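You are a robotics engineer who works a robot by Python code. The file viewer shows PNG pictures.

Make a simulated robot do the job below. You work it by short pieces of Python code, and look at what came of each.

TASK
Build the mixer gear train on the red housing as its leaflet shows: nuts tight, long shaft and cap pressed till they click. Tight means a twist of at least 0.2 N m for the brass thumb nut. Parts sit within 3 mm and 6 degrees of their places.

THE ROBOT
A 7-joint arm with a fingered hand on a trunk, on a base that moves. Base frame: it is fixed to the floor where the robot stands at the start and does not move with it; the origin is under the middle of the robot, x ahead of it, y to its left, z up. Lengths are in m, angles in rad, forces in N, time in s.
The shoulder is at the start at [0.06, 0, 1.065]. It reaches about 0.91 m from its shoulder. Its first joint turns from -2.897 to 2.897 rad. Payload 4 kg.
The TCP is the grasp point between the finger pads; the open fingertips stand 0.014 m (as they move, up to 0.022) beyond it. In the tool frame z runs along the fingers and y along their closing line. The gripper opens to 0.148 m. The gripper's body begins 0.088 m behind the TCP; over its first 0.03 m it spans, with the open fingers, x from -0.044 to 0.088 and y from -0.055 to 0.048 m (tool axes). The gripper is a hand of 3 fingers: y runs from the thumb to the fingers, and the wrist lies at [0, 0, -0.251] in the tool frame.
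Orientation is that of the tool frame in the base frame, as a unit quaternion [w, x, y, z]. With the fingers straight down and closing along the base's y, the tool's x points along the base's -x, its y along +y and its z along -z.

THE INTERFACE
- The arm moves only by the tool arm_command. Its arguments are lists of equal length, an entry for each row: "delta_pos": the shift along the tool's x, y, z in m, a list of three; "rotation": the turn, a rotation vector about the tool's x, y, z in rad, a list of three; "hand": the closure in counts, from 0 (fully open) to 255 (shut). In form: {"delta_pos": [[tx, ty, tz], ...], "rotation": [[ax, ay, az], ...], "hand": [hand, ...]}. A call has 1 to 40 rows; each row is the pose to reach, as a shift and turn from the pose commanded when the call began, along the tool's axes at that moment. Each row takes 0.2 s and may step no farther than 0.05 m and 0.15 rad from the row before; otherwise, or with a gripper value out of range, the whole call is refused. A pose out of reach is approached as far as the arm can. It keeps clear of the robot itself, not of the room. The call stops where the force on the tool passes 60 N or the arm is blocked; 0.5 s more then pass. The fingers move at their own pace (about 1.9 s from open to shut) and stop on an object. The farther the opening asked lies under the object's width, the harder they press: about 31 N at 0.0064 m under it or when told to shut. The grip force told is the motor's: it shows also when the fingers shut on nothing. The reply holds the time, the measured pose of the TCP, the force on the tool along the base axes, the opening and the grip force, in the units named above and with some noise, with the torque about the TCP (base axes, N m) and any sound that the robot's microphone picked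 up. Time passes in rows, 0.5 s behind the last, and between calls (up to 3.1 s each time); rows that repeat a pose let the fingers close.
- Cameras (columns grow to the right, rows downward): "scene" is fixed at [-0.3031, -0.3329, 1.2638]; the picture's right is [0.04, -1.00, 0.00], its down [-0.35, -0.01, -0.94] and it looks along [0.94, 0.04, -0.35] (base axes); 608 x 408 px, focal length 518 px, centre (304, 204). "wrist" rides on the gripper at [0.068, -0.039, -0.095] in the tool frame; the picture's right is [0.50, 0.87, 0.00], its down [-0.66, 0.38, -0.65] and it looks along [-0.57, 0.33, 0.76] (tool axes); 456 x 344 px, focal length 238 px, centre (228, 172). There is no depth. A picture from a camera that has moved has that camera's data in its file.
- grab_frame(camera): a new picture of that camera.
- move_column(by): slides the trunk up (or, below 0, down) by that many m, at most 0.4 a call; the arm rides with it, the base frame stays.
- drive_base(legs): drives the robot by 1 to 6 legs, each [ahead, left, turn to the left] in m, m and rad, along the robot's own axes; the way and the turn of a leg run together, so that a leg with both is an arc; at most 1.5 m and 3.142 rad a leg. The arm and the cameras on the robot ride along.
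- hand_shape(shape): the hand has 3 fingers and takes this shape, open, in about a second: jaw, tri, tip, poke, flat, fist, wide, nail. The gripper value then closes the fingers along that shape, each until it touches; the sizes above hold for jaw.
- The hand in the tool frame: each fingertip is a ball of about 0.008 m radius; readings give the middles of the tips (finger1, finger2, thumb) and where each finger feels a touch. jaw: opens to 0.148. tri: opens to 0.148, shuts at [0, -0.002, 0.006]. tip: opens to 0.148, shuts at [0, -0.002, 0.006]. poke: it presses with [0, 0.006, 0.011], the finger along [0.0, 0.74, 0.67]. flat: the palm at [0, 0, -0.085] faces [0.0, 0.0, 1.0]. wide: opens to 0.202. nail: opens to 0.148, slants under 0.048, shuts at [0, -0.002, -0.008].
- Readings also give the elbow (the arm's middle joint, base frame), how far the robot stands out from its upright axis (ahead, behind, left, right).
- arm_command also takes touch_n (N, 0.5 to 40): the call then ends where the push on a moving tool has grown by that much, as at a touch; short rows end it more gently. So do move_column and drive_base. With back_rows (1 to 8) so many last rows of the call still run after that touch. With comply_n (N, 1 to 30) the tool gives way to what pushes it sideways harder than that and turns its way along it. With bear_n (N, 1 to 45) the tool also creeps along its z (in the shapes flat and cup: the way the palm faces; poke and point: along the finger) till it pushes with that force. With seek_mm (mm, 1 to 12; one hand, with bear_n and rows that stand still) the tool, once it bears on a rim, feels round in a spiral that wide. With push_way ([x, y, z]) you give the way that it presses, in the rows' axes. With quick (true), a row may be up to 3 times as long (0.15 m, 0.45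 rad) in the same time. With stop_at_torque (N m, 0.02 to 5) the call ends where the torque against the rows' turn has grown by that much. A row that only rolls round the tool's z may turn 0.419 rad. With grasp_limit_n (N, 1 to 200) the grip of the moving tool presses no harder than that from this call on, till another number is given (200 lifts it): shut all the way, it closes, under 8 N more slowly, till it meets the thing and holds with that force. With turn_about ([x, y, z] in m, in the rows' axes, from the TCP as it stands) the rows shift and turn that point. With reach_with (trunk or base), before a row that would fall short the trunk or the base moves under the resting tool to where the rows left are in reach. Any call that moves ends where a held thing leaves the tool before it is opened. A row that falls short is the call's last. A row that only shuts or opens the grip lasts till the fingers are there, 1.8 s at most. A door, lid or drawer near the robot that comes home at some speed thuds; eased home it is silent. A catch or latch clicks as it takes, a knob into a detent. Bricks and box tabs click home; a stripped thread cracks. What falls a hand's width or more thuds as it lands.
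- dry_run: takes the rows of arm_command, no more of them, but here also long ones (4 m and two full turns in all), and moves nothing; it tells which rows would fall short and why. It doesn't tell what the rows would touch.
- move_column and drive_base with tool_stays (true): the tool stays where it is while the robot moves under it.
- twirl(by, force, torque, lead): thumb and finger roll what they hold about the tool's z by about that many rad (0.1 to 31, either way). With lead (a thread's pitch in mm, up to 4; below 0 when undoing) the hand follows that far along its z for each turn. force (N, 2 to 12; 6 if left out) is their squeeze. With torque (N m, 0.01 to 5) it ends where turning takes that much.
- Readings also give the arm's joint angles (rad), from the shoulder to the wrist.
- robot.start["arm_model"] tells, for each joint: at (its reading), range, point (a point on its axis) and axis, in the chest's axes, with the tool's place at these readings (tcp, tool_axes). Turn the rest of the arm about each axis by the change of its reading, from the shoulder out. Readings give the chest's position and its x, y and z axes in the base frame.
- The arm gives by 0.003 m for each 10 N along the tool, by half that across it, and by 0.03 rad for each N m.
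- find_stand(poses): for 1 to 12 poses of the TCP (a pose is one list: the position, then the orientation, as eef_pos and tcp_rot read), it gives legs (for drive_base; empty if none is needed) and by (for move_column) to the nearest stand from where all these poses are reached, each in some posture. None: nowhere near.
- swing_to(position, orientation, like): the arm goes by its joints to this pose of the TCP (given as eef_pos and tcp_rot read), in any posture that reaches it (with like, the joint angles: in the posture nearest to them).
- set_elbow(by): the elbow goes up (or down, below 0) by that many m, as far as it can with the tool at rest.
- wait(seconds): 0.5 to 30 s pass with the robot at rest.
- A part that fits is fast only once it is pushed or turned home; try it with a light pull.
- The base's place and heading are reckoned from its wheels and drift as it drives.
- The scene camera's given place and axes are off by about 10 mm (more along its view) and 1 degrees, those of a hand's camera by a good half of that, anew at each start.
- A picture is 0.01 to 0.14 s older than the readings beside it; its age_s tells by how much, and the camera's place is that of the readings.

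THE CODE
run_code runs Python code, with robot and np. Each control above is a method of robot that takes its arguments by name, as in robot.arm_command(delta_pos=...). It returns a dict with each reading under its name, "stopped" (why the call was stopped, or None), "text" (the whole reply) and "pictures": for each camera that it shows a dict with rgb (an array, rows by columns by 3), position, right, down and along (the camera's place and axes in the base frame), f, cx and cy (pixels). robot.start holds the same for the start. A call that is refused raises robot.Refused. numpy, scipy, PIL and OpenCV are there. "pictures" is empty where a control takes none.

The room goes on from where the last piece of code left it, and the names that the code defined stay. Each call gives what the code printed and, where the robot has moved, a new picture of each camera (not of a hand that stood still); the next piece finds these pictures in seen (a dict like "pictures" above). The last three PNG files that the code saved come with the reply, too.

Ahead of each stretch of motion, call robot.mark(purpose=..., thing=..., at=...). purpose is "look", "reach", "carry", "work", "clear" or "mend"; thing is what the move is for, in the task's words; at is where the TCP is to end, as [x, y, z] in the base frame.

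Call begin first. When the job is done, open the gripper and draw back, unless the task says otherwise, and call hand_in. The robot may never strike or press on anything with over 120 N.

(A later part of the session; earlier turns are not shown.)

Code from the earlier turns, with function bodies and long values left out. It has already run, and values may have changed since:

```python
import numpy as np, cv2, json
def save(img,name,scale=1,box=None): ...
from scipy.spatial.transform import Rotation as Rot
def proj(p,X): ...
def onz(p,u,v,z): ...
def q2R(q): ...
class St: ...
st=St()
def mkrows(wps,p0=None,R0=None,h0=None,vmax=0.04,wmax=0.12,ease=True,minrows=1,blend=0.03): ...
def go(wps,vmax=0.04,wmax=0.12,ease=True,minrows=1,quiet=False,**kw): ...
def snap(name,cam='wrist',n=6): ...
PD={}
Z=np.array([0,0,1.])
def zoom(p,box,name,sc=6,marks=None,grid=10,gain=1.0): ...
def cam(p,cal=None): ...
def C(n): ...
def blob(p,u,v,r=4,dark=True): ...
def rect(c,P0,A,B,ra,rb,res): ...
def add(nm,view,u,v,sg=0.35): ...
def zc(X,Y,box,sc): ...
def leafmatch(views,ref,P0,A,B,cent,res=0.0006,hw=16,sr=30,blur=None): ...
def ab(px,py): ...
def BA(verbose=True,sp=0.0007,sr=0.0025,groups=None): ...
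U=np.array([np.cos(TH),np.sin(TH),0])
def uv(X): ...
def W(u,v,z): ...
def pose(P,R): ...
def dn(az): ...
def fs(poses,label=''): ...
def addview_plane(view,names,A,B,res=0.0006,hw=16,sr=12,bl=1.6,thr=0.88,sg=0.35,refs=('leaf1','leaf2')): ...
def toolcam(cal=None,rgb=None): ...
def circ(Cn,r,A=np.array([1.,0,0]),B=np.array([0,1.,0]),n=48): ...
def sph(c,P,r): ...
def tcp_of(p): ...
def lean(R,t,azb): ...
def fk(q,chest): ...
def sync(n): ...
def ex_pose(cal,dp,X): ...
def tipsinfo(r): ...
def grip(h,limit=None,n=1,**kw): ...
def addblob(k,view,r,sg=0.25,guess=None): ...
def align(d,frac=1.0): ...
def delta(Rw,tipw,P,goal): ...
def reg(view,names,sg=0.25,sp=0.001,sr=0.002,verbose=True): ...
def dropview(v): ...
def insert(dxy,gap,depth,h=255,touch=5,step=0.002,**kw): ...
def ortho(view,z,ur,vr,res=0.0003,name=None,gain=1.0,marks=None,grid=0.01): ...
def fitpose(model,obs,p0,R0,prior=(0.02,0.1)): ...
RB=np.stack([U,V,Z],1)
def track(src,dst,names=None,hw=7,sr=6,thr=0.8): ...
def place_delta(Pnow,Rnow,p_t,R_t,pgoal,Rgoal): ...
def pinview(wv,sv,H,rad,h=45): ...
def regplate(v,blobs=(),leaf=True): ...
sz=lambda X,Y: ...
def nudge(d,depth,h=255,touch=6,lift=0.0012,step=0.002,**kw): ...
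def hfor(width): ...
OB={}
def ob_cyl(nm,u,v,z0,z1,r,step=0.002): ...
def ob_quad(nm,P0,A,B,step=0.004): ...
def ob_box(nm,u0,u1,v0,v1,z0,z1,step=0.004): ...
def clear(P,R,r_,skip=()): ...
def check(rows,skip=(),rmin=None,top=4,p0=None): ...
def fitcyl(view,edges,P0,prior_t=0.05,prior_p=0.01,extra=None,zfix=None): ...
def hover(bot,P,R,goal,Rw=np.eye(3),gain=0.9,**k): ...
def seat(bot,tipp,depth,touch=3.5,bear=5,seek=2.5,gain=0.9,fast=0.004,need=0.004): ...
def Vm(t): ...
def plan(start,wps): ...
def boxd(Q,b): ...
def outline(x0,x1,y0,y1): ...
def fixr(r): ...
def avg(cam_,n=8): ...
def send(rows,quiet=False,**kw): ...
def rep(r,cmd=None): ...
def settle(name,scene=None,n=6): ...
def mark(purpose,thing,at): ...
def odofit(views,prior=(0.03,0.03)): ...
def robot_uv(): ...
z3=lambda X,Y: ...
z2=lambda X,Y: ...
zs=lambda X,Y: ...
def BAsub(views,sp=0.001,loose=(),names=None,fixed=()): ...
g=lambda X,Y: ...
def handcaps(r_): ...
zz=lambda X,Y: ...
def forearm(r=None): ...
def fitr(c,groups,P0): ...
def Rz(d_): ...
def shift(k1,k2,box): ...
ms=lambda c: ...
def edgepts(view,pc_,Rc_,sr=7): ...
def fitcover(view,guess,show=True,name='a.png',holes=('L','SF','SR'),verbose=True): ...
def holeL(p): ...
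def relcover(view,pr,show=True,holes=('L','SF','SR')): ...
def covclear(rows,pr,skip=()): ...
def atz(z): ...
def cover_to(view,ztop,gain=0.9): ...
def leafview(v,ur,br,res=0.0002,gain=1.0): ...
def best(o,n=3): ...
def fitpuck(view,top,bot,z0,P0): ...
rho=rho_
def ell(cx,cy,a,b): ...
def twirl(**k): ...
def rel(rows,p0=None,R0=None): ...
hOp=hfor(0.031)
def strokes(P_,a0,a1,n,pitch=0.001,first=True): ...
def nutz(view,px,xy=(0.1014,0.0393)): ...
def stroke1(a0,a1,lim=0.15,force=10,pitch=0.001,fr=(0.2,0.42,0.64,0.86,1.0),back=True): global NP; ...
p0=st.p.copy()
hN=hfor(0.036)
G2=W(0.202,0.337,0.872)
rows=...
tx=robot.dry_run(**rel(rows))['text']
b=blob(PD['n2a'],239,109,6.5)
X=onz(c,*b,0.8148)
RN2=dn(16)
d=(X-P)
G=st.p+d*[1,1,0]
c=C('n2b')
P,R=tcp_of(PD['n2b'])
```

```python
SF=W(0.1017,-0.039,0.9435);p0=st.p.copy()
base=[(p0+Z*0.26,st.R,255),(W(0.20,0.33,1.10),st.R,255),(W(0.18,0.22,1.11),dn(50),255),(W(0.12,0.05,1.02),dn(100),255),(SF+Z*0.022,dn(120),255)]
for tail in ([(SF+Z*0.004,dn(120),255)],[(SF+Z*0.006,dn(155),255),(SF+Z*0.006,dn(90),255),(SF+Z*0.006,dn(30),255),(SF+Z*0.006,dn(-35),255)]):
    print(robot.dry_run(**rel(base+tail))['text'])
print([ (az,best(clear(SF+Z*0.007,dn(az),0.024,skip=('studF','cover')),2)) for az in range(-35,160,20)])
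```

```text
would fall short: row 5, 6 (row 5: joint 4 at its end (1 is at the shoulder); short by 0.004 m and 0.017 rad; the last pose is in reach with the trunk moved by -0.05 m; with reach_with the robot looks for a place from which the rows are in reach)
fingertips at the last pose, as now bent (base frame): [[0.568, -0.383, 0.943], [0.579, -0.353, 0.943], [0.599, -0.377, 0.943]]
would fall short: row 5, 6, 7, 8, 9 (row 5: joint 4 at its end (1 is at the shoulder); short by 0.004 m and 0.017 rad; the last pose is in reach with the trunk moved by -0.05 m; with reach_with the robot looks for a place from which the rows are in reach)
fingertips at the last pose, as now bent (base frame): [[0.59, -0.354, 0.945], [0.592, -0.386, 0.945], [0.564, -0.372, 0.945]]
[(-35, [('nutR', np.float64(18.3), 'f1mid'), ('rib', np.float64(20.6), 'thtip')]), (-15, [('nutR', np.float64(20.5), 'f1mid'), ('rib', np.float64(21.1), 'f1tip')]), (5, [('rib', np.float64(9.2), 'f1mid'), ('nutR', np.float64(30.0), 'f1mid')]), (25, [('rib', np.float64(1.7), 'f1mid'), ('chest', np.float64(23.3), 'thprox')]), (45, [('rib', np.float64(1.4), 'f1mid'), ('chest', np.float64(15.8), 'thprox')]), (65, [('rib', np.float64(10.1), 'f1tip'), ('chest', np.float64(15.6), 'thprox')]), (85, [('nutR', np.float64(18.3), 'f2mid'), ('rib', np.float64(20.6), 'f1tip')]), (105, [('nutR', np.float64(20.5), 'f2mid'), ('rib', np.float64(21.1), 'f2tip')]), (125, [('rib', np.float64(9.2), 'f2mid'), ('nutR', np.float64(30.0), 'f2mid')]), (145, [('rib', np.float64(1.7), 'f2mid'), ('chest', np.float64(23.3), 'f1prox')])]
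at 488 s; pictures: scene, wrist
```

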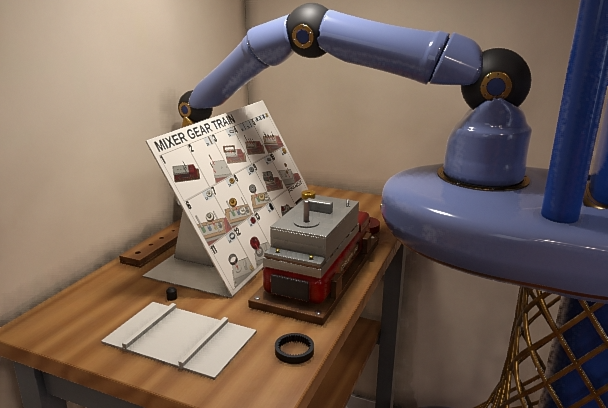

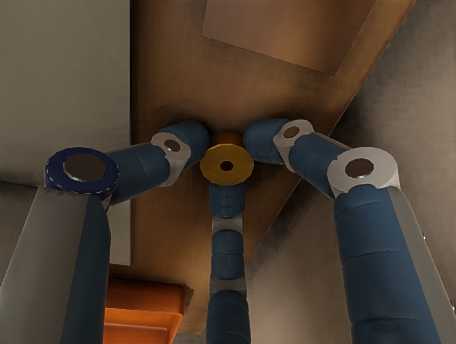

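```python
RF=dn(115);st.p=np.array(st.last['eef_pos'])+U*0.001;p0=st.p.copy()
rows=mkrows([(W(0.2,0.347,1.06),st.R),(W(0.198,0.33,1.10),dn(22)),(W(0.19,0.28,1.112),dn(35)),(W(0.165,0.19,1.10),dn(62)),(W(0.115,0.06,1.02),dn(103)),(W(0.1007,0.021,0.985),RF)],vmax=0.04,wmax=0.12)
rho_=rho;rho=lambda h:0.019;check(rows,top=5);rho=rho_
tx=robot.dry_run(**rel(rows))['text'];print(len(rows),tx)
if tx.startswith('every'):
    mark('carry','second brass thumb nut',SF+Z*0.007)
    r=send(rows);tipsinfo(r)
    r=fixr(robot.drive_base(legs=[[-0.06,0,0]]));st.last=r;rep(r);print(robot_uv())
    st.p=np.array(r['eef_pos']);st.R=q2R(r['tcp_rot'])
    settle('n2c','t27',n=4);regplate('n2c');c=C('n2c');P,R=tcp_of(PD['n2c']);print(uv(P),np.degrees(Rot.from_matrix(R@RF.T).as_rotvec()))
    zoom(c,(170,90,290,200),'a.png',8,[proj(c,circ(SF,0.003)),proj(c,circ(SF-Z*0.014,0.0037))],gain=1.4)
```

```text
clear mm: [('backwall', np.float64(17.2), 'f1prox', 1), ('leafback', np.float64(25.1), 'thprox', 5), ('nutR', np.float64(25.9), 'f2tip', 21), ('leaflet', np.float64(27.5), 'f2tip', 11), ('studR', np.float64(28.5), 'f2tip', 21)]
22 every row is in reach
fingertips at the last pose, as now bent (base frame): [[0.586, -0.327, 0.98], [0.6, -0.298, 0.98], [0.618, -0.324, 0.98]]
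stopped: no | t 493.0 uvz [0.1006 0.0178 0.9823] F [-0.  -0.4 -0.4] T [0.01, -0.01, -0.02] w 0.0232 gf 10.0 cmd-meas [0.1 3.2 2.7]
   > touch: [[0.0119, 0.0052, 0.0058], [-0.0111, 0.0067, 0.0056], [0.0019, -0.0139, 0.005]]
   tips [[0.0159, 0.0081, 0.0044], [-0.0159, 0.0094, 0.0052], [0.0, -0.0182, 0.0057]] mean mm [ 0.  -0.2  5.1]
stopped: no | t 494.4 uvz [ 0.1017 -0.0423  0.9826] F [ 0.6  1.1 -0.6] T [0.01, 0.05, 0.0] w 0.0232 gf 9.8 cmd-meas 
   > touch: [[0.0119, 0.0066, 0.0052], [-0.0109, 0.0071, 0.0047], [0.0008, -0.0135, 0.0054]]
(array([ 0.2075, -0.3812]), np.float64(91.04570024909574))
leaf pts 5
reg n2c [-0.07 -0.43  0.99] [ 0.05 -0.08 -0.09] res [0.06 0.04 0.05 0.07 0.05]
[ 0.1033 -0.0405  0.9824] [ 0.2218 -0.0782 -0.4675]
at 495 s; pictures: scene, wrist, a.png
```

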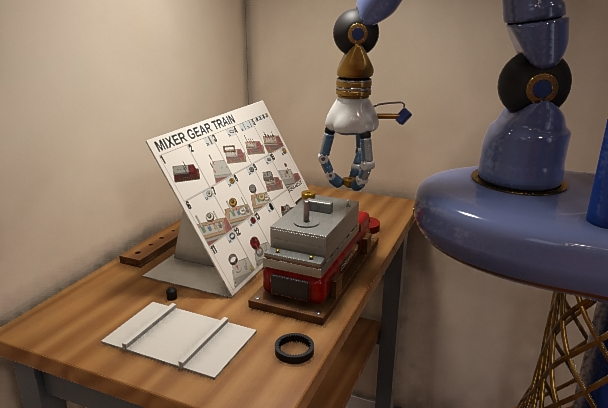

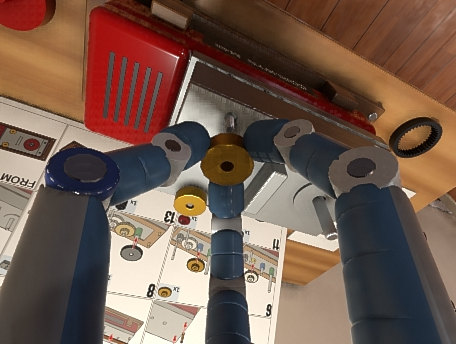

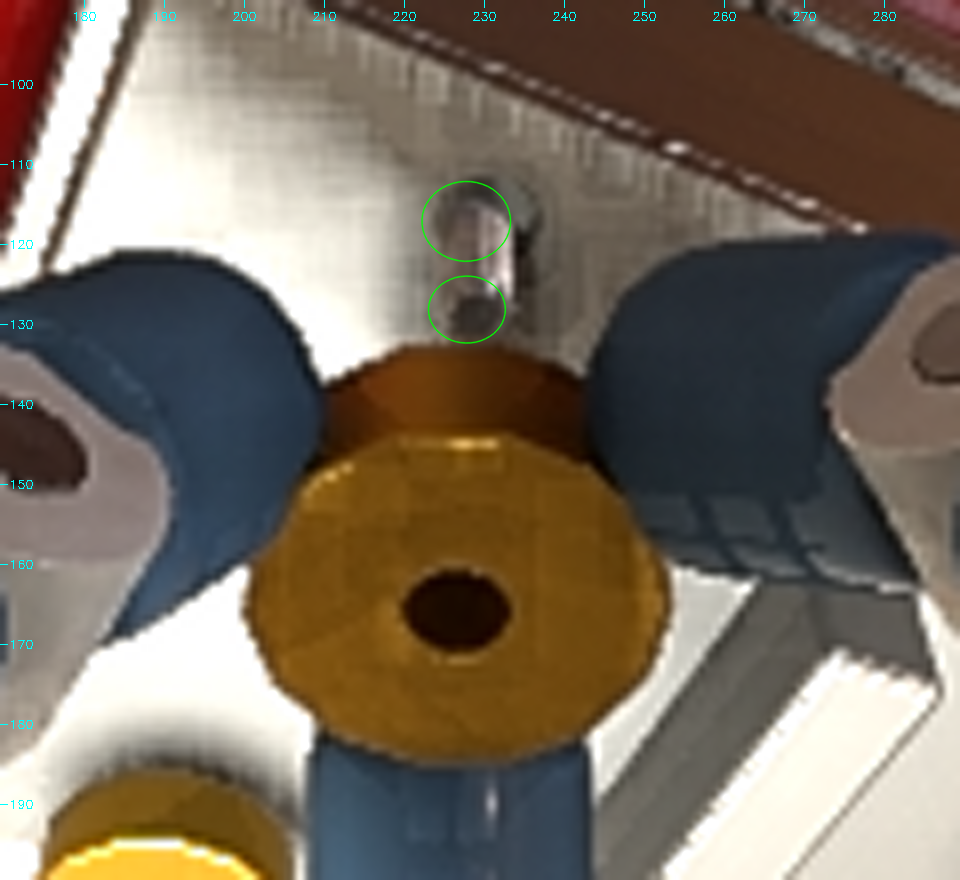

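```python
OB.pop('chest');ob_cyl('chest',0.2064,-0.321,0.83,0.99,0.165,step=0.006)
SFv=onz(c,228.7,129.0,0.9437);print('stud',uv(SFv))
T,A=fitcyl('n2c',[(0,0.0033,ell(226.5,165.8,6.8,5.2)),(0,0.0134,[(200,165),(253.3,165),(227,143.3),(227,185.3),(208,180),(245,180),(211,147.5),(242,147.3)]),(0.0095,0.0134,[(227,132.3),(215,135),(239,135)])],P-Z*0.0005,prior_t=0.2)
Tb,Ab=fitcyl('n2b',[(0,0.0033,ell(226.2,165.4,6.8,5.2)),(0,0.0134,[(199.4,164),(253.6,164),(226,143.2),(226.5,185.2),(208,180),(244.5,180),(211,147.3),(242,147.3)]),(0.0095,0.0134,[(227,131.6),(215,134.3),(239,134.7)])],tcp_of(PD['n2b'])[0],prior_t=0.2)
print(RB.T@(T-P)*1e3)
bot=T-A*0.0148;SF=(SFv*0.7+W(0.1017,-0.039,0.9437)*0.3)
st.axis_t=R.T@A;st.part_t=R.T@(bot-P)
p1,R1=delta(align(-A,0.7),bot,P,SF+Z*0.003);print(RB.T@(p1-st.p)*1e3)
r=go([(st.p+(p1-st.p)*[1,1,0.6],R1),(p1,R1)],vmax=0.012,wmax=0.04)
settle('n2d','t28',n=4);regplate('n2d');c=C('n2d');P,R=tcp_of(PD['n2d'])
print([shift('n2c','n2d',bx) for bx in [(216,157,237,175)]])
bot=P+R@st.part_t;A=R@st.axis_t;T=bot+A*0.0148;print('bot',uv(bot),'axis',np.degrees(RB.T@A)[:2],'d mm',RB.T@(SF-bot)*1e3)
s=cam(PD['t28'])
zoom(c,(190,115,265,195),'a.png',11,[proj(c,circ(T,0.0033)),proj(c,circ(SF-Z*0.014,0.003))],gain=1.5)
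zoom(s,(330,178,366,212),'b.png',22,gain=1.4)
```

```text
stud [ 0.101  -0.0388  0.9437]
fit: top [ 0.1031 -0.0402  0.982 ] axis tilt deg (u,v) [ 0.3 -1. ] rms px 0.21 sd mm [0.1 0.3 0.4] deg [0.6 0.9]
fit: top [0.2011 0.3478 0.8143] axis tilt deg (u,v) [0.3 0.2] rms px 0.24 sd mm [0.3 0.1 0.4] deg [0.9 0.6]
[-0.2324  0.3508 -0.3736]
[ -1.8329   1.2566 -20.5026]
stopped: no | t 495.9 uvz [ 0.1002 -0.0411  0.9638] F [ 0.1  0.  -0.6] T [0.0, 0.03, 0.0] w 0.0235 gf 9.6 cmd-meas [-0.3  0.1 -1.7]
   > touch: [[0.0128, 0.0059, 0.0047], [-0.0106, 0.0075, 0.0046], [0.0009, -0.0123, 0.0055]]
leaf pts 3
reg n2d [0.06 0.26 0.34] [ 0.02 -0.06 -0.13] res [0.16 0.11 0.09]
[(0.92, -0.4, 0.94)]
bot [ 0.1019 -0.0398  0.9483] axis [ 0.0929 -0.6195] d mm [-0.6406  0.9186 -4.5501]
at 496 s; pictures: scene, wrist, a.png, b.png
```

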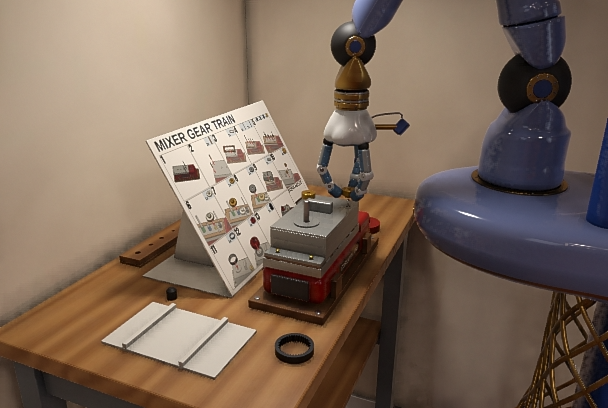

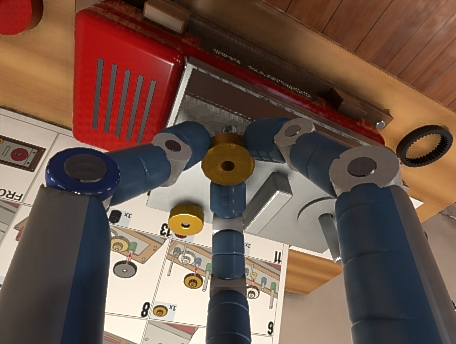

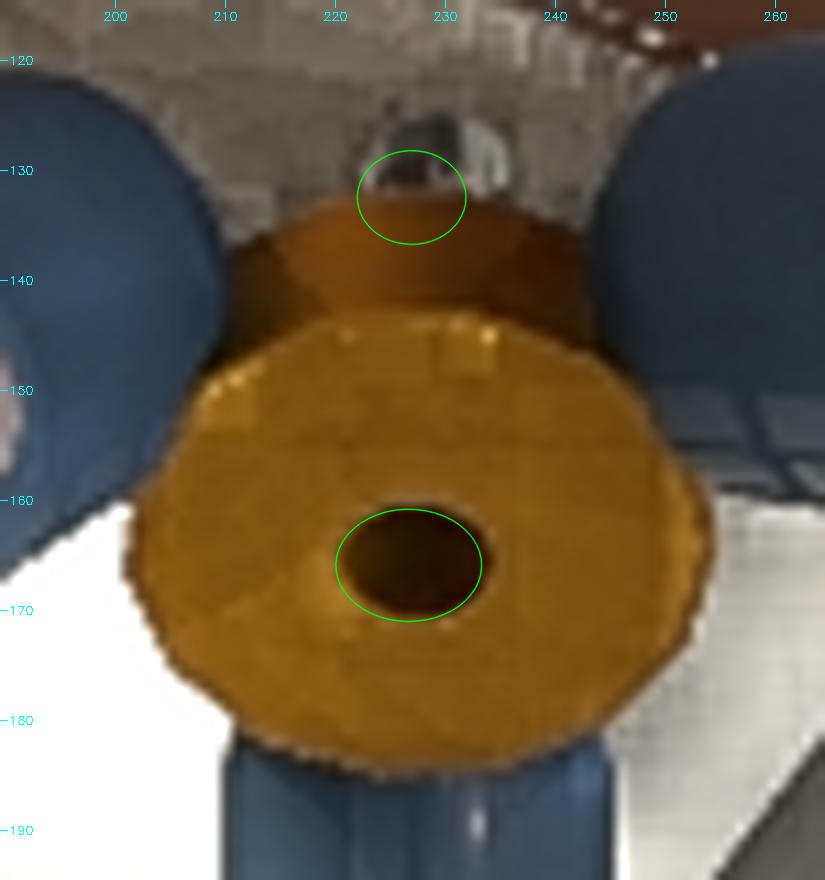

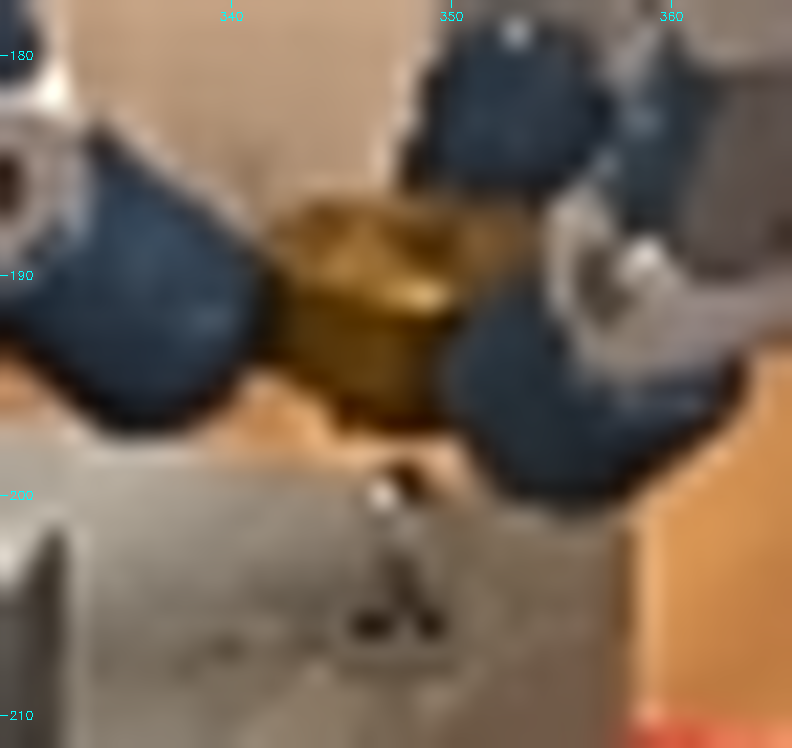

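```python
bot2=bot+RB@np.array([-0.0004,-0.0002,0])
r,s_=seat(bot2,SF,0.010,touch=3.5,bear=3.5,seek=2,gain=0.9,fast=0.002);tipsinfo(r)
snap('n2e',n=4);PD['t29']=avg('scene',10);regplate('n2e');c=C('n2e');P,R=tcp_of(PD['n2e']);print(uv(P))
s=cam(PD['t29'])
zoom(c,(190,115,265,195),'a.png',11,gain=1.5)
zoom(s,(330,178,366,212),'b.png',22,gain=1.4)
```

```text
stopped: stopped in row 9: the force on the tool changed by as much as was asked; the commanded pos | t 498.7 uvz [ 0.1003 -0.0401  0.9506] F [-0.5 -1.5  2.1] T [0.01, 0.05, 0.03] w 0.0224 gf 10.5 cmd-meas [-0.6  0.1 -6.1]
   > touch: [[0.0115, 0.0055, 0.0049], [-0.011, 0.0076, 0.0045], [0.0004, -0.0118, 0.0053]]
  past tip mm 8.2
   tips [[0.0162, 0.009, 0.0061], [-0.0159, 0.0094, 0.0052], [0.0001, -0.0171, 0.0047]] mean mm [0.1 0.4 5.3]
leaf pts 3
reg n2e [ 0.52 -0.74  0.29] [-0.03 -0.05 -0.15] res [0.13 0.04 0.07]
[ 0.1019 -0.0389  0.9501]
at 499 s; pictures: scene, wrist, a.png, b.png
```

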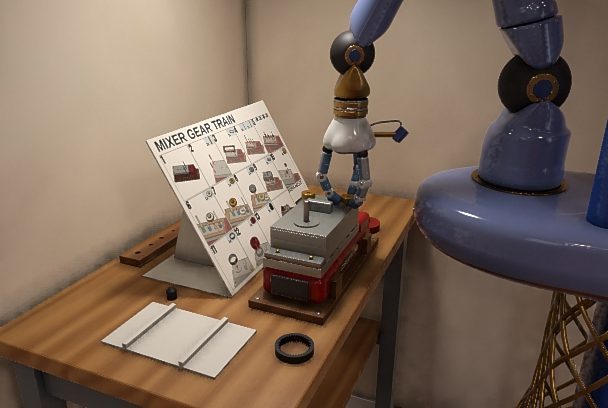

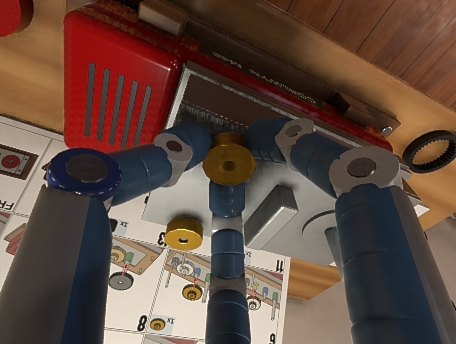

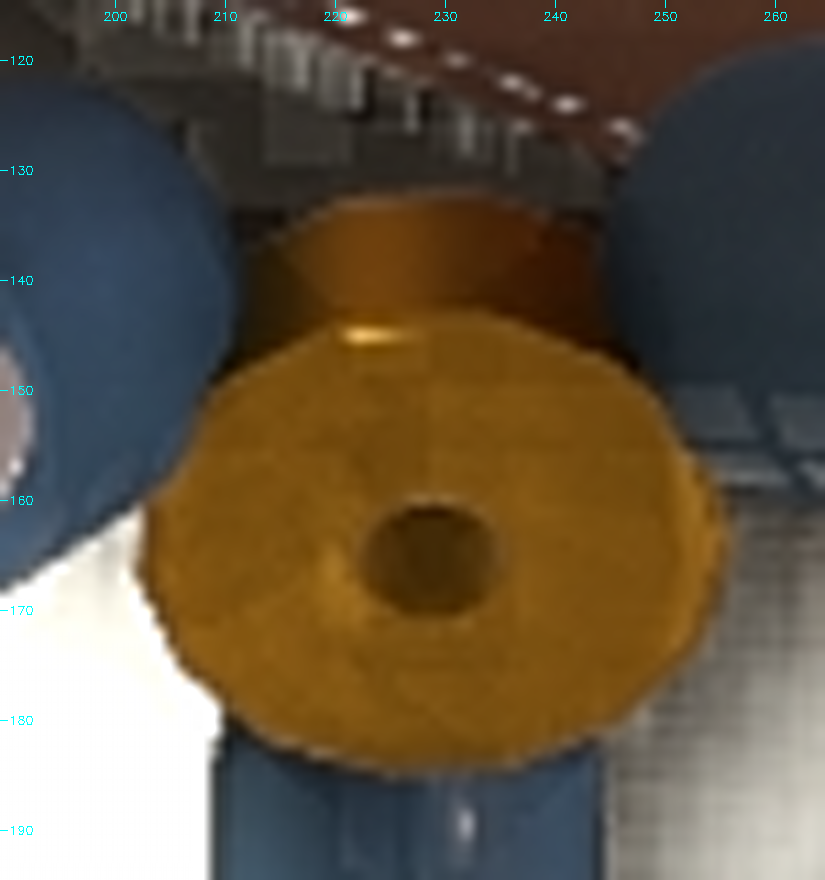

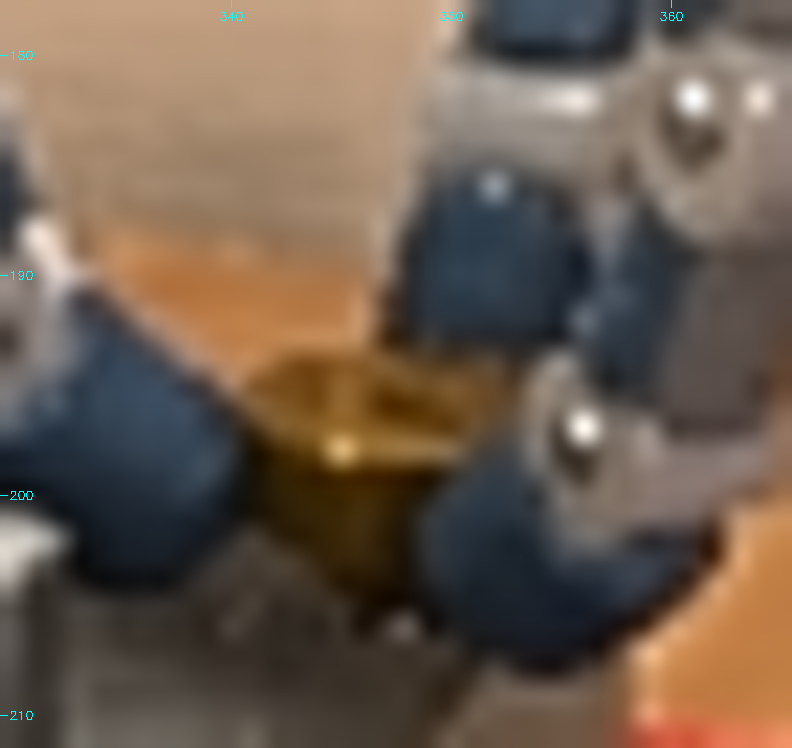

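```python
def azof(R_): return float(np.degrees(np.arctan2(*(RB.T@R_@np.array([-0.866,0.5,0]))[[1,0]])))
mark('work','second brass thumb nut',W(0.1017,-0.039,0.947))
sync('n2e');NP=W(0.1014,-0.039,st.p[2]);print(azof(st.R))
r=send([(NP-Z*0.0002*f,dn(115-57*f),255) for f in (0.3,0.68,1.0)],stop_at_torque=0.15)
def stroke2(a0,a1,z,lim=0.15,force=10,step=21,fr=None):
    azn=azof(st.R);Pz=np.r_[NP[:2],z]
    rows=[(st.p,st.R,hOp)] if st.hand>hOp+3 else []
    k=max(1,int(np.ceil(abs(a0-azn)/22)));w=np.r_[0.7,np.ones(k-1),0.5];f_=np.cumsum(w)/w.sum()
    rows+=[(Pz,dn(azn+(a0-azn)*f),hOp) for f in f_]+[(Pz,dn(a0),255)]
    r=send(rows,quiet=True,grasp_limit_n=force)
    if r['stopped']: print('return stopped',r['stopped']);return r
    k=int(np.ceil(abs(a0-a1)/step));w=np.r_[0.6,np.ones(k-1),0.6];f_=np.cumsum(w)/w.sum() if fr is None else fr
    dz=0.001*(a0-a1)/360
    r=send([(Pz-Z*dz*f,dn(a0+(a1-a0)*f),255) for f in f_],quiet=True,stop_at_torque=lim)
    azn=azof(q2R(r['tcp_rot']));st.turned=getattr(st,'turned',0)+a0-azn
    print('t',r['t'],'az',round(azn,1),'sum',round(st.turned),'T',r['torque'],'F',(RB.T@r['ft_force']).round(1),'gf',r['gripper_force'],'z',r['eef_pos'][2],'touch z',[t[2] if isinstance(t,list) else t for t in r.get('touch',[])],r['stopped'])
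    for l in r['text'].split('\n'):
        if 'sound' in l or 'crack' in l or 'click' in l: print('   >',l)
    return r
st.turned=57
for i in range(3):
    r=stroke2(155,-35,0.9522)
    if r['stopped']: break
print(r['joint angles'])
snap('n2f',n=4);PD['t30']=avg('scene',10);c=C('n2f');print(uv(tcp_of(PD['n2f'])[0]))
zoom(c,(170,100,290,210),'a.png',8,gain=1.5)
save(np.hstack([zoom(cam(PD[k]),(330,182,366,212),None,20,gain=1.5) for k in ('t29','t30')]),'b.png')
```

```text
114.68100624678479
stopped: no | t 499.6 uvz [ 0.1005 -0.0407  0.9492] F [ 2.9 -0.2 -1.9] T [-0.01, -0.06, 0.03] w 0.0234 gf 10.3 cmd-meas [0.9 1.7 0.7]
   > touch: [[0.0112, 0.0056, 0.0052], [-0.0113, 0.008, 0.0053], [0.0013, -0.0126, 0.0057]]
Traceback (most recent call last):
  File "code185", line 22, in <module>
    r=stroke2(155,-35,0.9522)
  File "code185", line 10, in stroke2
    r=send(rows,quiet=True,grasp_limit_n=force)
  File "code89", line 18, in send
    r=fixr(robot.arm_command(**rel(rows),**kw)); st.last=r
           ~~~~~~~~~~~~~~~~~^^^^^^^^^^^^^^^^^^
Refused: row 2 steps farther than a row can; nothing moved
at 500 s; pictures: scene, wrist
```

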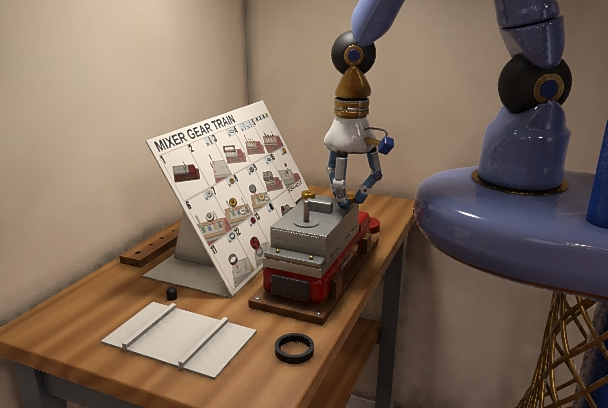

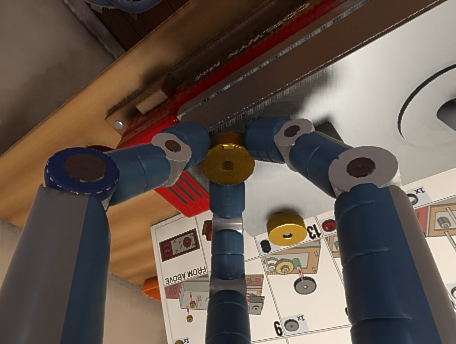

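```python
def stroke2(a0,a1,z,lim=0.15,force=10,step=21,fr=None):
    azn=azof(st.R);Pz=np.r_[NP[:2],z]
    rows=[(st.p,st.R,hOp)] if st.hand>hOp+3 else []
    az1=azn+np.clip(a0-azn,-7,7);rows+=[(Pz,dn(az1),hOp)]
    k=max(1,int(np.ceil(abs(a0-az1)/22)));w=np.r_[np.ones(k),0.4];f_=np.cumsum(w)/w.sum()
    rows+=[(Pz,dn(az1+(a0-az1)*f),hOp) for f in f_]+[(Pz,dn(a0),255)]
    r=send(rows,quiet=True,grasp_limit_n=force)
    if r['stopped']: print('return stopped',r['stopped']);return r
    k=int(np.ceil(abs(a0-a1)/step));w=np.r_[0.6,np.ones(k-1),0.6];f_=np.cumsum(w)/w.sum() if fr is None else fr
    dz=0.001*(a0-a1)/360
    r=send([(Pz-Z*dz*f,dn(a0+(a1-a0)*f),255) for f in f_],quiet=True,stop_at_torque=lim)
    azn=azof(q2R(r['tcp_rot']));st.turned=getattr(st,'turned',0)+a0-azn
    print('t',r['t'],'az',round(azn,1),'sum',round(st.turned),'T',r['torque'],'F',(RB.T@r['ft_force']).round(1),'gf',r['gripper_force'],'z',r['eef_pos'][2],'touch',r.get('touch'),r['stopped'])
    for l in r['text'].split('\n'):
        if 'sound' in l or 'crack' in l or 'click' in l: print('   >',l)
    return r
for i in range(3):
    r=stroke2(155,-35,0.9525)
    if r['stopped']: break
print(r['joint angles'])
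snap('n2f',n=4);PD['t30']=avg('scene',10);c=C('n2f');print(uv(tcp_of(PD['n2f'])[0]))
zoom(c,(170,100,290,210),'a.png',8,gain=1.5)
save(np.hstack([zoom(cam(PD[k]),(330,182,366,212),None,20,gain=1.5) for k in ('t29','t30')]),'b.png')
```

```text
t 506.2 az -35.2 sum 247 T [-0.08, -0.02, 0.01] F [ 1.9 -2.6 -1. ] gf 10.1 z 0.9527 touch [[0.0109, 0.0062, 0.0051], [-0.012, 0.0069, 0.0051], [0.0011, -0.0122, 0.0046]] None
t 513.5 az -35.5 sum 438 T [0.01, 0.0, 0.03] F [ 0.6 -1.6  0.4] gf 9.8 z 0.9516 touch [[0.0121, 0.0072, 0.006], [-0.0122, 0.0064, 0.0046], [0.0, -0.0125, 0.0047]] None
t 520.5 az -35.1 sum 628 T [0.04, -0.04, 0.01] F [-0.2 -0.2  0.1] gf 6.7 z 0.9529 touch [[0.0107, 0.0078, 0.0063], [-0.011, 0.0064, 0.006], [-0.0012, -0.0119, 0.0042]] None
[-0.731, 0.272, -0.417, 2.409, 0.237, 0.497, 1.276]
[ 0.101  -0.0412  0.9514]
at 520 s; pictures: scene, wrist, a.png, b.png
```

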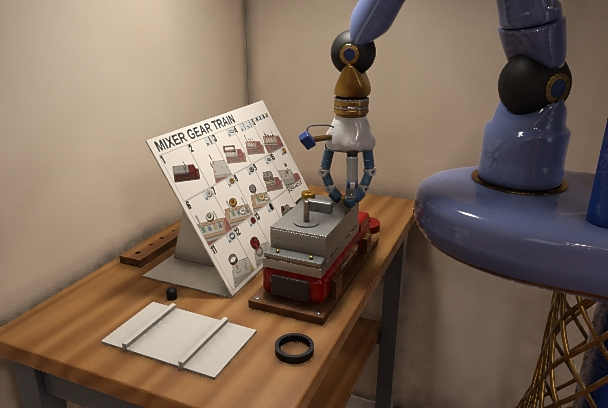

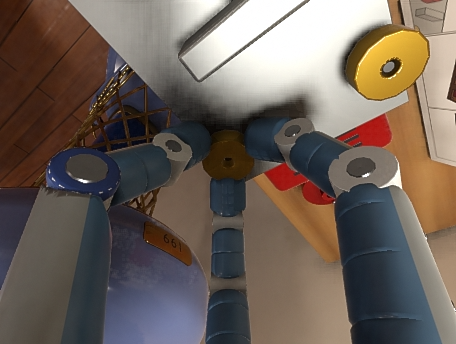

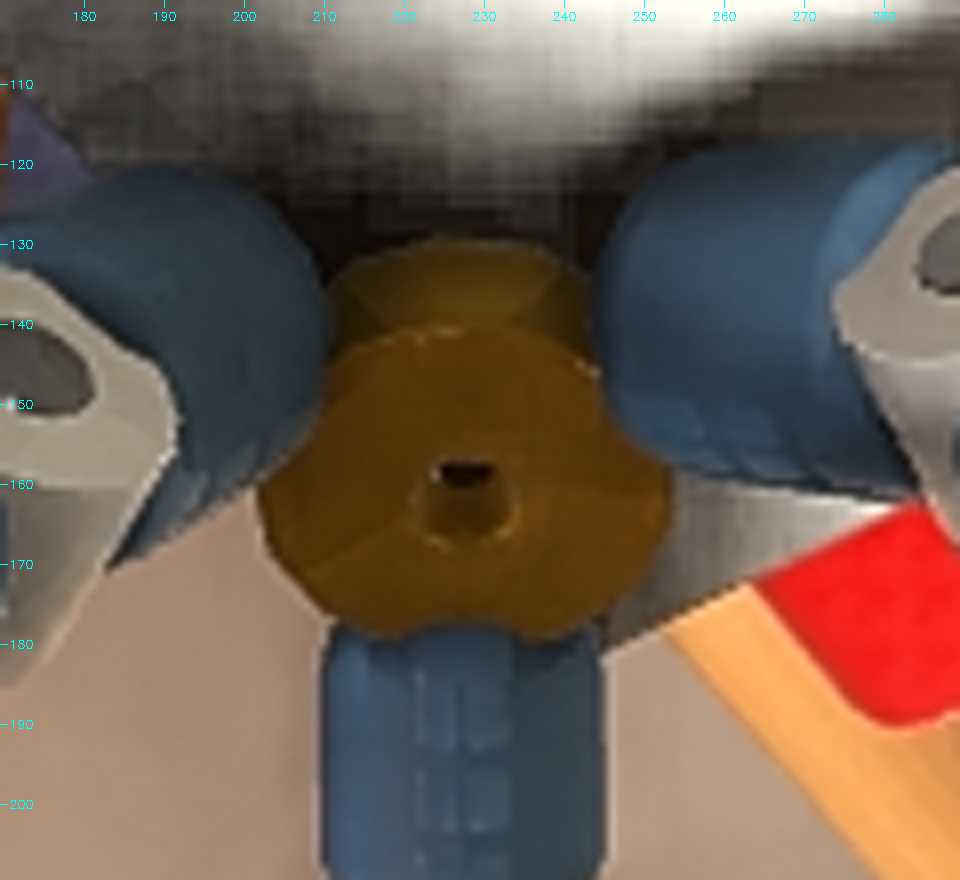

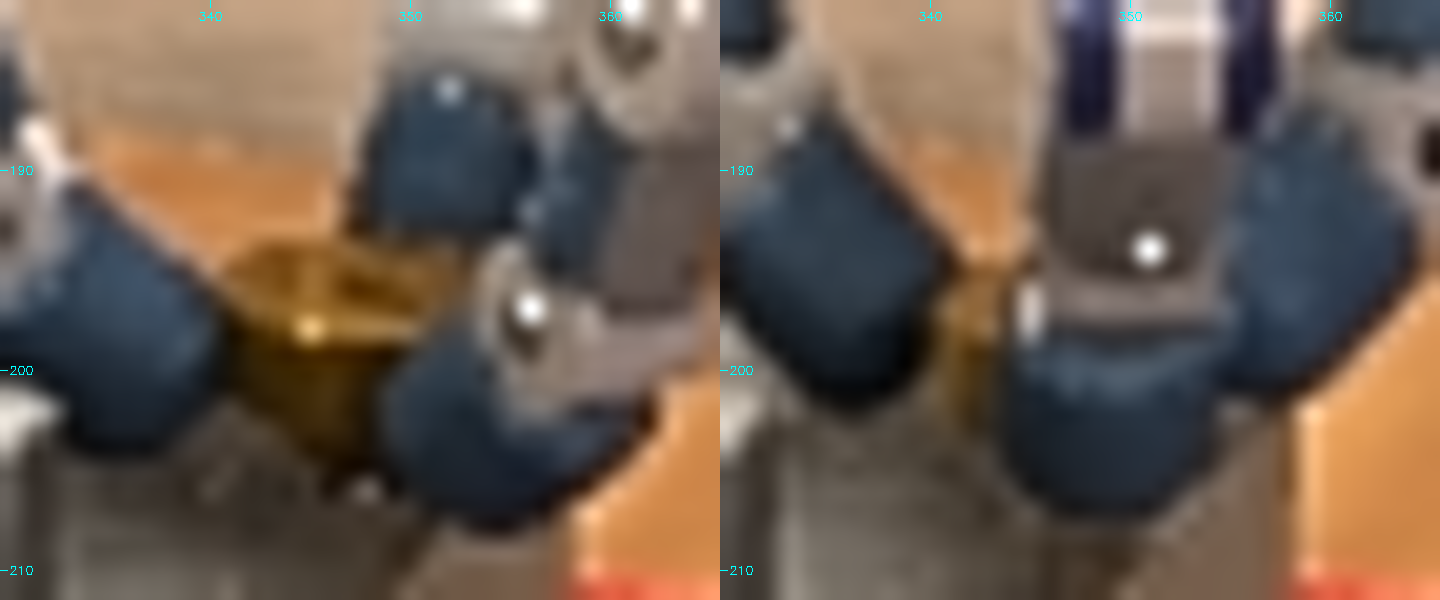

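```python
for i in range(4):
    r=stroke2(155,-35,0.9518)
    if r['stopped']: break
snap('n2g',n=4);c=C('n2g');print(uv(tcp_of(PD['n2g'])[0]))
zoom(c,(170,100,290,210),'a.png',8,gain=1.5)
```

```text
t 527.6 az -35.1 sum 818 T [-0.01, 0.04, 0.02] F [-0.5 -1.5 -0.3] gf 10.2 z 0.951 touch [[0.0103, 0.0074, 0.0064], [-0.0101, 0.0061, 0.0056], [0.0013, -0.0144, 0.0063]] None
t 534.7 az -35.5 sum 1008 T [0.0, -0.01, -0.01] F [ 1.  -3.3  0.3] gf 10.0 z 0.9511 touch [[0.0123, 0.006, 0.0058], [-0.0108, 0.0074, 0.0055], [0.0014, -0.0118, 0.0048]] None
t 541.8 az -35.3 sum 1199 T [-0.03, -0.01, 0.05] F [ 1.1 -1.8  0.5] gf 10.7 z 0.9519 touch [[0.0115, 0.006, 0.0043], [-0.012, 0.0064, 0.0059], [0.0003, -0.0129, 0.0052]] None
t 548.9 az -35.4 sum 1389 T [0.02, -0.03, 0.01] F [ 5.2 -0.9  0.1] gf 9.6 z 0.9514 touch [[0.0125, 0.0069, 0.0055], [-0.0103, 0.0057, 0.0061], [0.0, -0.0136, 0.004]] None
[ 0.1025 -0.0415  0.9517]
at 549 s; pictures: scene, wrist, a.png
```

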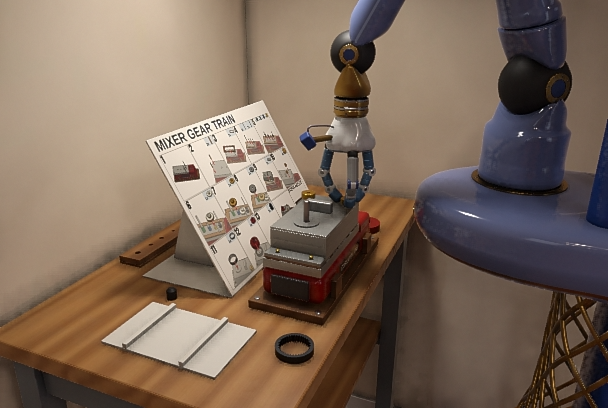

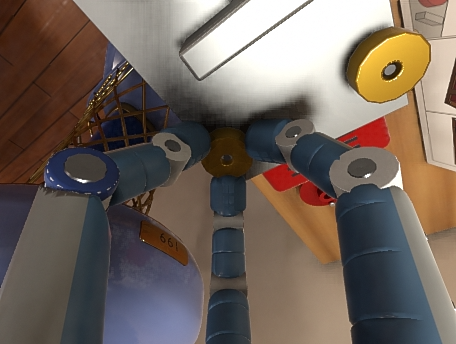

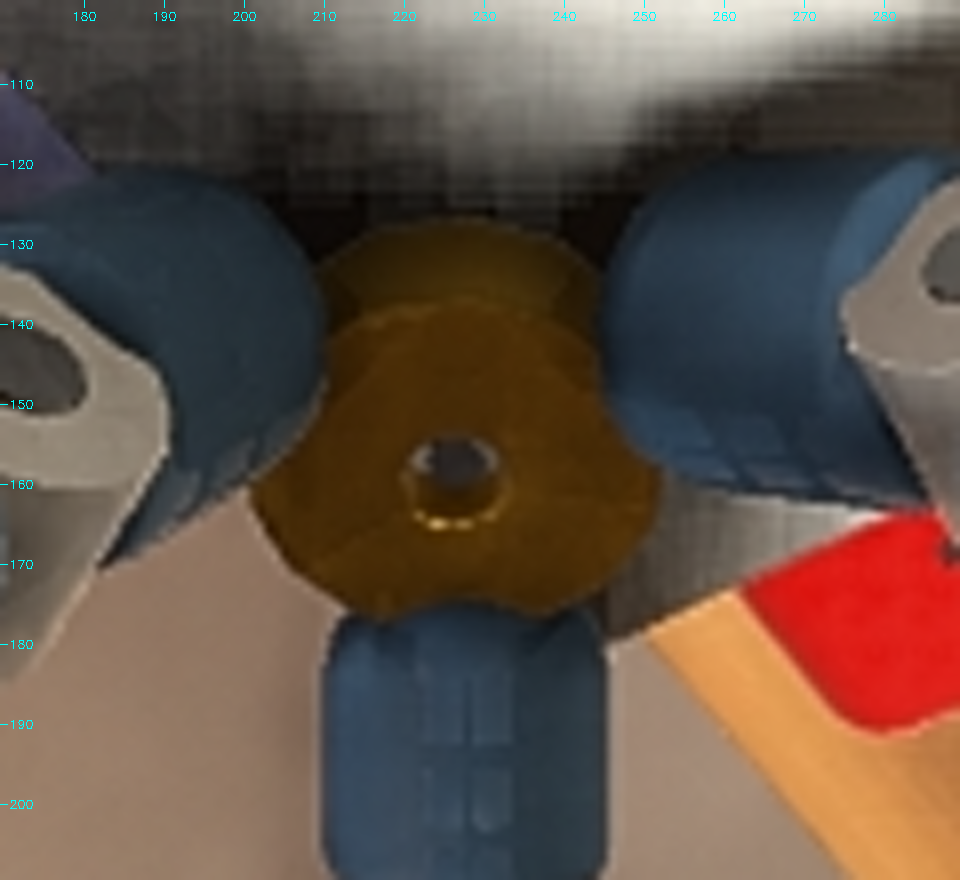

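```python
for i in range(3):
    r=stroke2(155,-35,0.9515,lim=0.11,step=16)
    if r['stopped']: break
snap('n2h',n=4);c=C('n2h');print(uv(tcp_of(PD['n2h'])[0]))
zoom(c,(170,100,290,210),'a.png',8,gain=1.5)
```

```text
t 557.5 az -29.8 sum 1574 T [-0.01, 0.0, 0.12] F [3.4 0.4 0.8] gf 10.0 z 0.9525 touch [[0.0101, 0.0057, 0.005], [-0.0113, 0.0073, 0.0047], [0.001, -0.0142, 0.0045]] stopped in row 13: the torque grew by the amount asked; the commanded pose is now the measured one
[ 0.1025 -0.0389  0.9509]
at 557 s; pictures: scene, wrist, a.png
```

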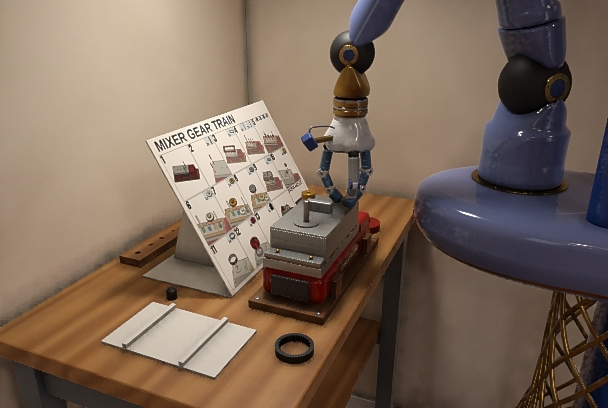

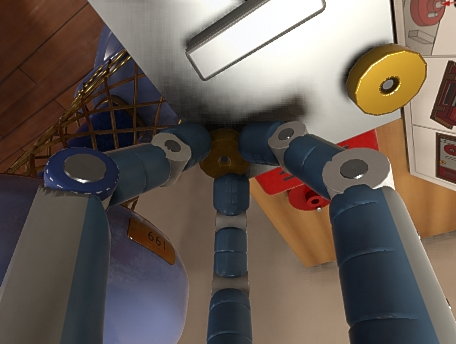

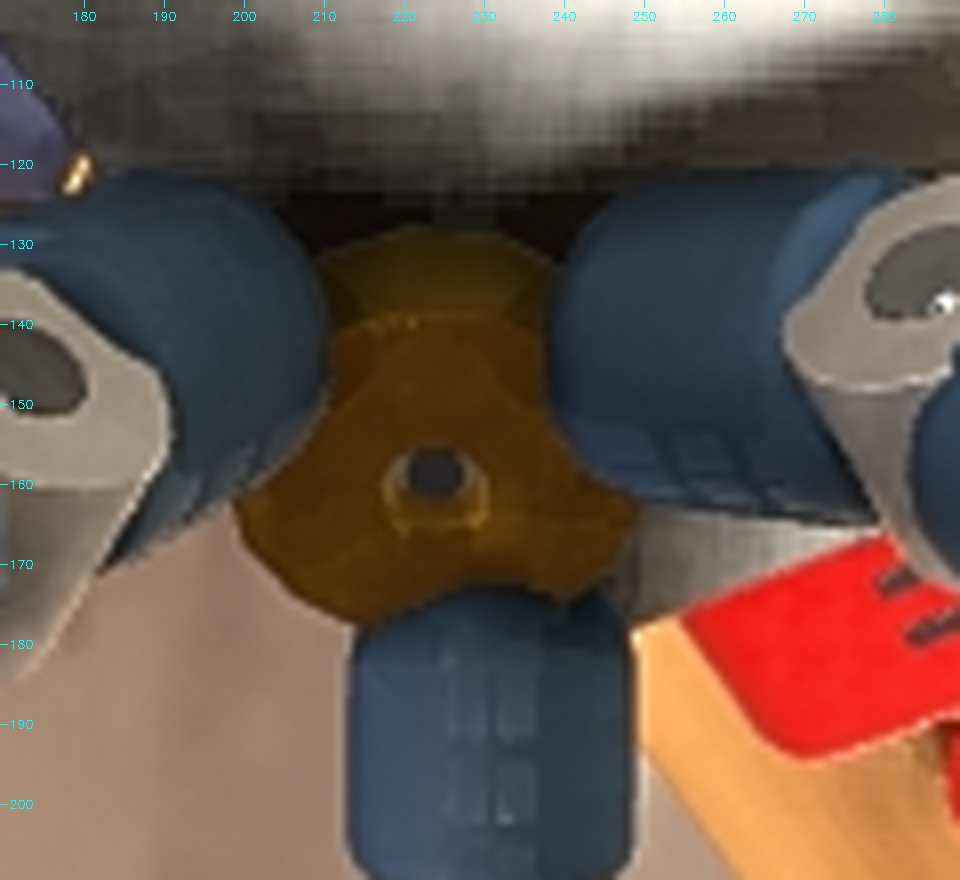

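```python
st.p=(st.p+tcp_of(PD['n2h'])[0])/2
print([(az,best(clear(np.r_[NP[:2],0.9478],dn(az),0.024,skip=('studF','cover')),1)) for az in (12,-62)])
r=stroke2(12,-62,0.9480,lim=0.31,force=22,fr=np.linspace(0,1,19)[1:])
for i in range(2):
    r=fixr(robot.wait(seconds=0.5));st.last=r;print(r['torque'],r['mean force'],r.get('touch'))
snap('n2i',n=4);c=C('n2i');print(uv(tcp_of(PD['n2i'])[0]))
zoom(c,(170,100,290,210),'a.png',8,gain=1.5)
```

```text
[(12, [('rib', np.float64(4.2), 'f1mid')]), (-62, [('rib', np.float64(6.5), 'thtip')])]
t 564.0 az -29.8 sum 1616 T [-0.02, 0.01, 0.34] F [0.1 2.1 0. ] gf 22.1 z 0.9472 touch [[0.0088, 0.0068, 0.0045], [-0.0138, 0.0076, 0.0046], [-0.0005, -0.0114, 0.0043]] stopped in row 11: the torque grew by the amount asked; the commanded pose is now the measured one
[0.01, -0.04, 0.39] [-0.22, 2.12, 0.2] [[0.0096, 0.0075, 0.0053], [-0.0143, 0.0076, 0.0054], [-0.0011, -0.0107, 0.0041]]
[-0.04, -0.03, 0.41] [-0.75, 2.61, -0.1] [[0.0082, 0.0066, 0.005], [-0.0132, 0.0066, 0.0066], [-0.0007, -0.0116, 0.0041]]
[ 0.0979 -0.0389  0.9456]
at 565 s; pictures: scene, wrist, a.png
```

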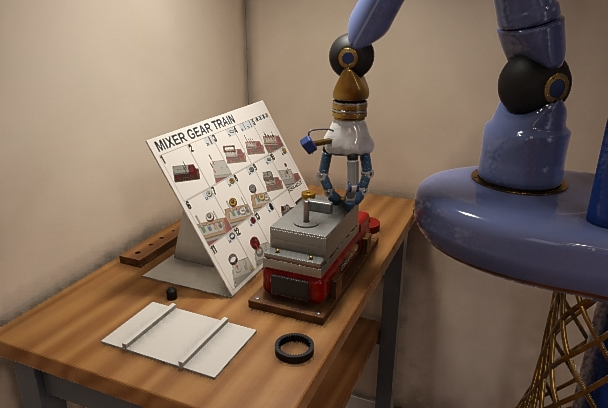

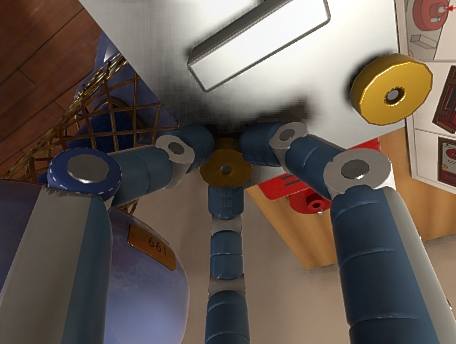

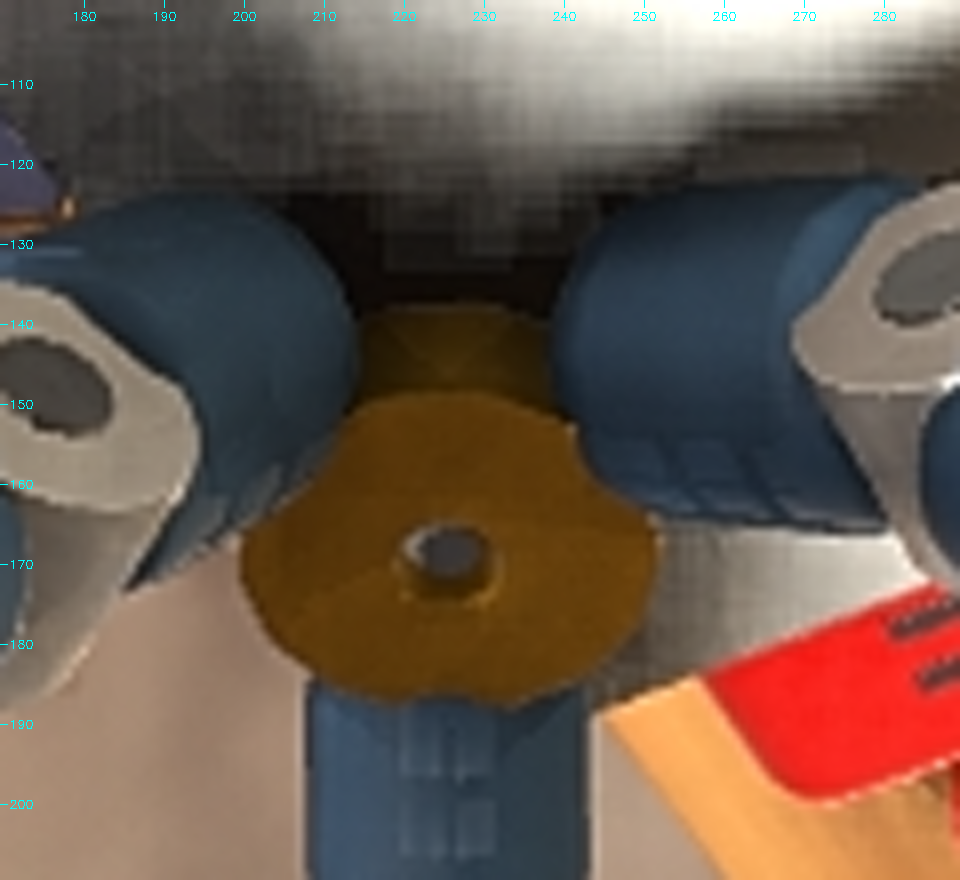

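```python
ob_cyl('nutF',0.1014,-0.039,0.929,0.945,0.0137)
st.p=np.r_[NP[:2],0.9468];p0=st.p.copy();NP=W(0.1012,0.0388,0.9482);hN=hfor(0.036)
rows=mkrows([(p0+Z*0.022,dn(-22),hN),(W(0.1014,-0.01,0.978),dn(5),hN),(W(0.1014,0.03,0.975),dn(40),hN),(NP+Z*0.014,dn(50),hN),(NP,dn(50),hN)],h0=hN,vmax=0.025,wmax=0.125)
check(rows,skip=('studR','studF'));print(len(rows))
mark('clear','second brass thumb nut',p0+Z*0.022)
send([(st.p,st.R,hN)]*2,quiet=True)
mark('reach','brass thumb nut',NP)
r=send(rows);tipsinfo(r)
snap('n1n',n=4);regplate('n1n');c=C('n1n');P,R=tcp_of(PD['n1n']);print(uv(P))
zoom(c,(170,100,290,210),'a.png',8,[proj(c,circ(W(0.1014,0.0393,0.945),0.0134))],gain=1.5)
```

```text
clear mm: [('nutR', np.float64(4.3), 'f2tip', 12), ('cover', np.float64(6.3), 'thtip', 12), ('nutF', np.float64(7.4), 'f1tip', 0), ('rib', np.float64(12.0), 'f1tip', 12)]
13
stopped: no | t 569.5 uvz [0.099  0.0384 0.9489] F [ 0.9  0.4 -0.3] T [-0.02, -0.03, -0.01] w 0.0365 gf 0.1 cmd-meas [ 2.2  0.4 -0.7]
   tips [[0.0235, 0.0123, 0.0058], [-0.0222, 0.0133, 0.0052], [-0.0001, -0.0265, 0.0062]] mean mm [ 0.4 -0.3  5.7]
leaf pts 11
reg n1n [-0.73  0.08  0.29] [-0.08 -0.03  0.02] res [0.07 0.03 0.04 0.11 0.04 0.06 0.01 0.15 0.15 0.03 0.31]
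[0.1    0.0389 0.9484]
at 570 s; pictures: scene, wrist, a.png
```

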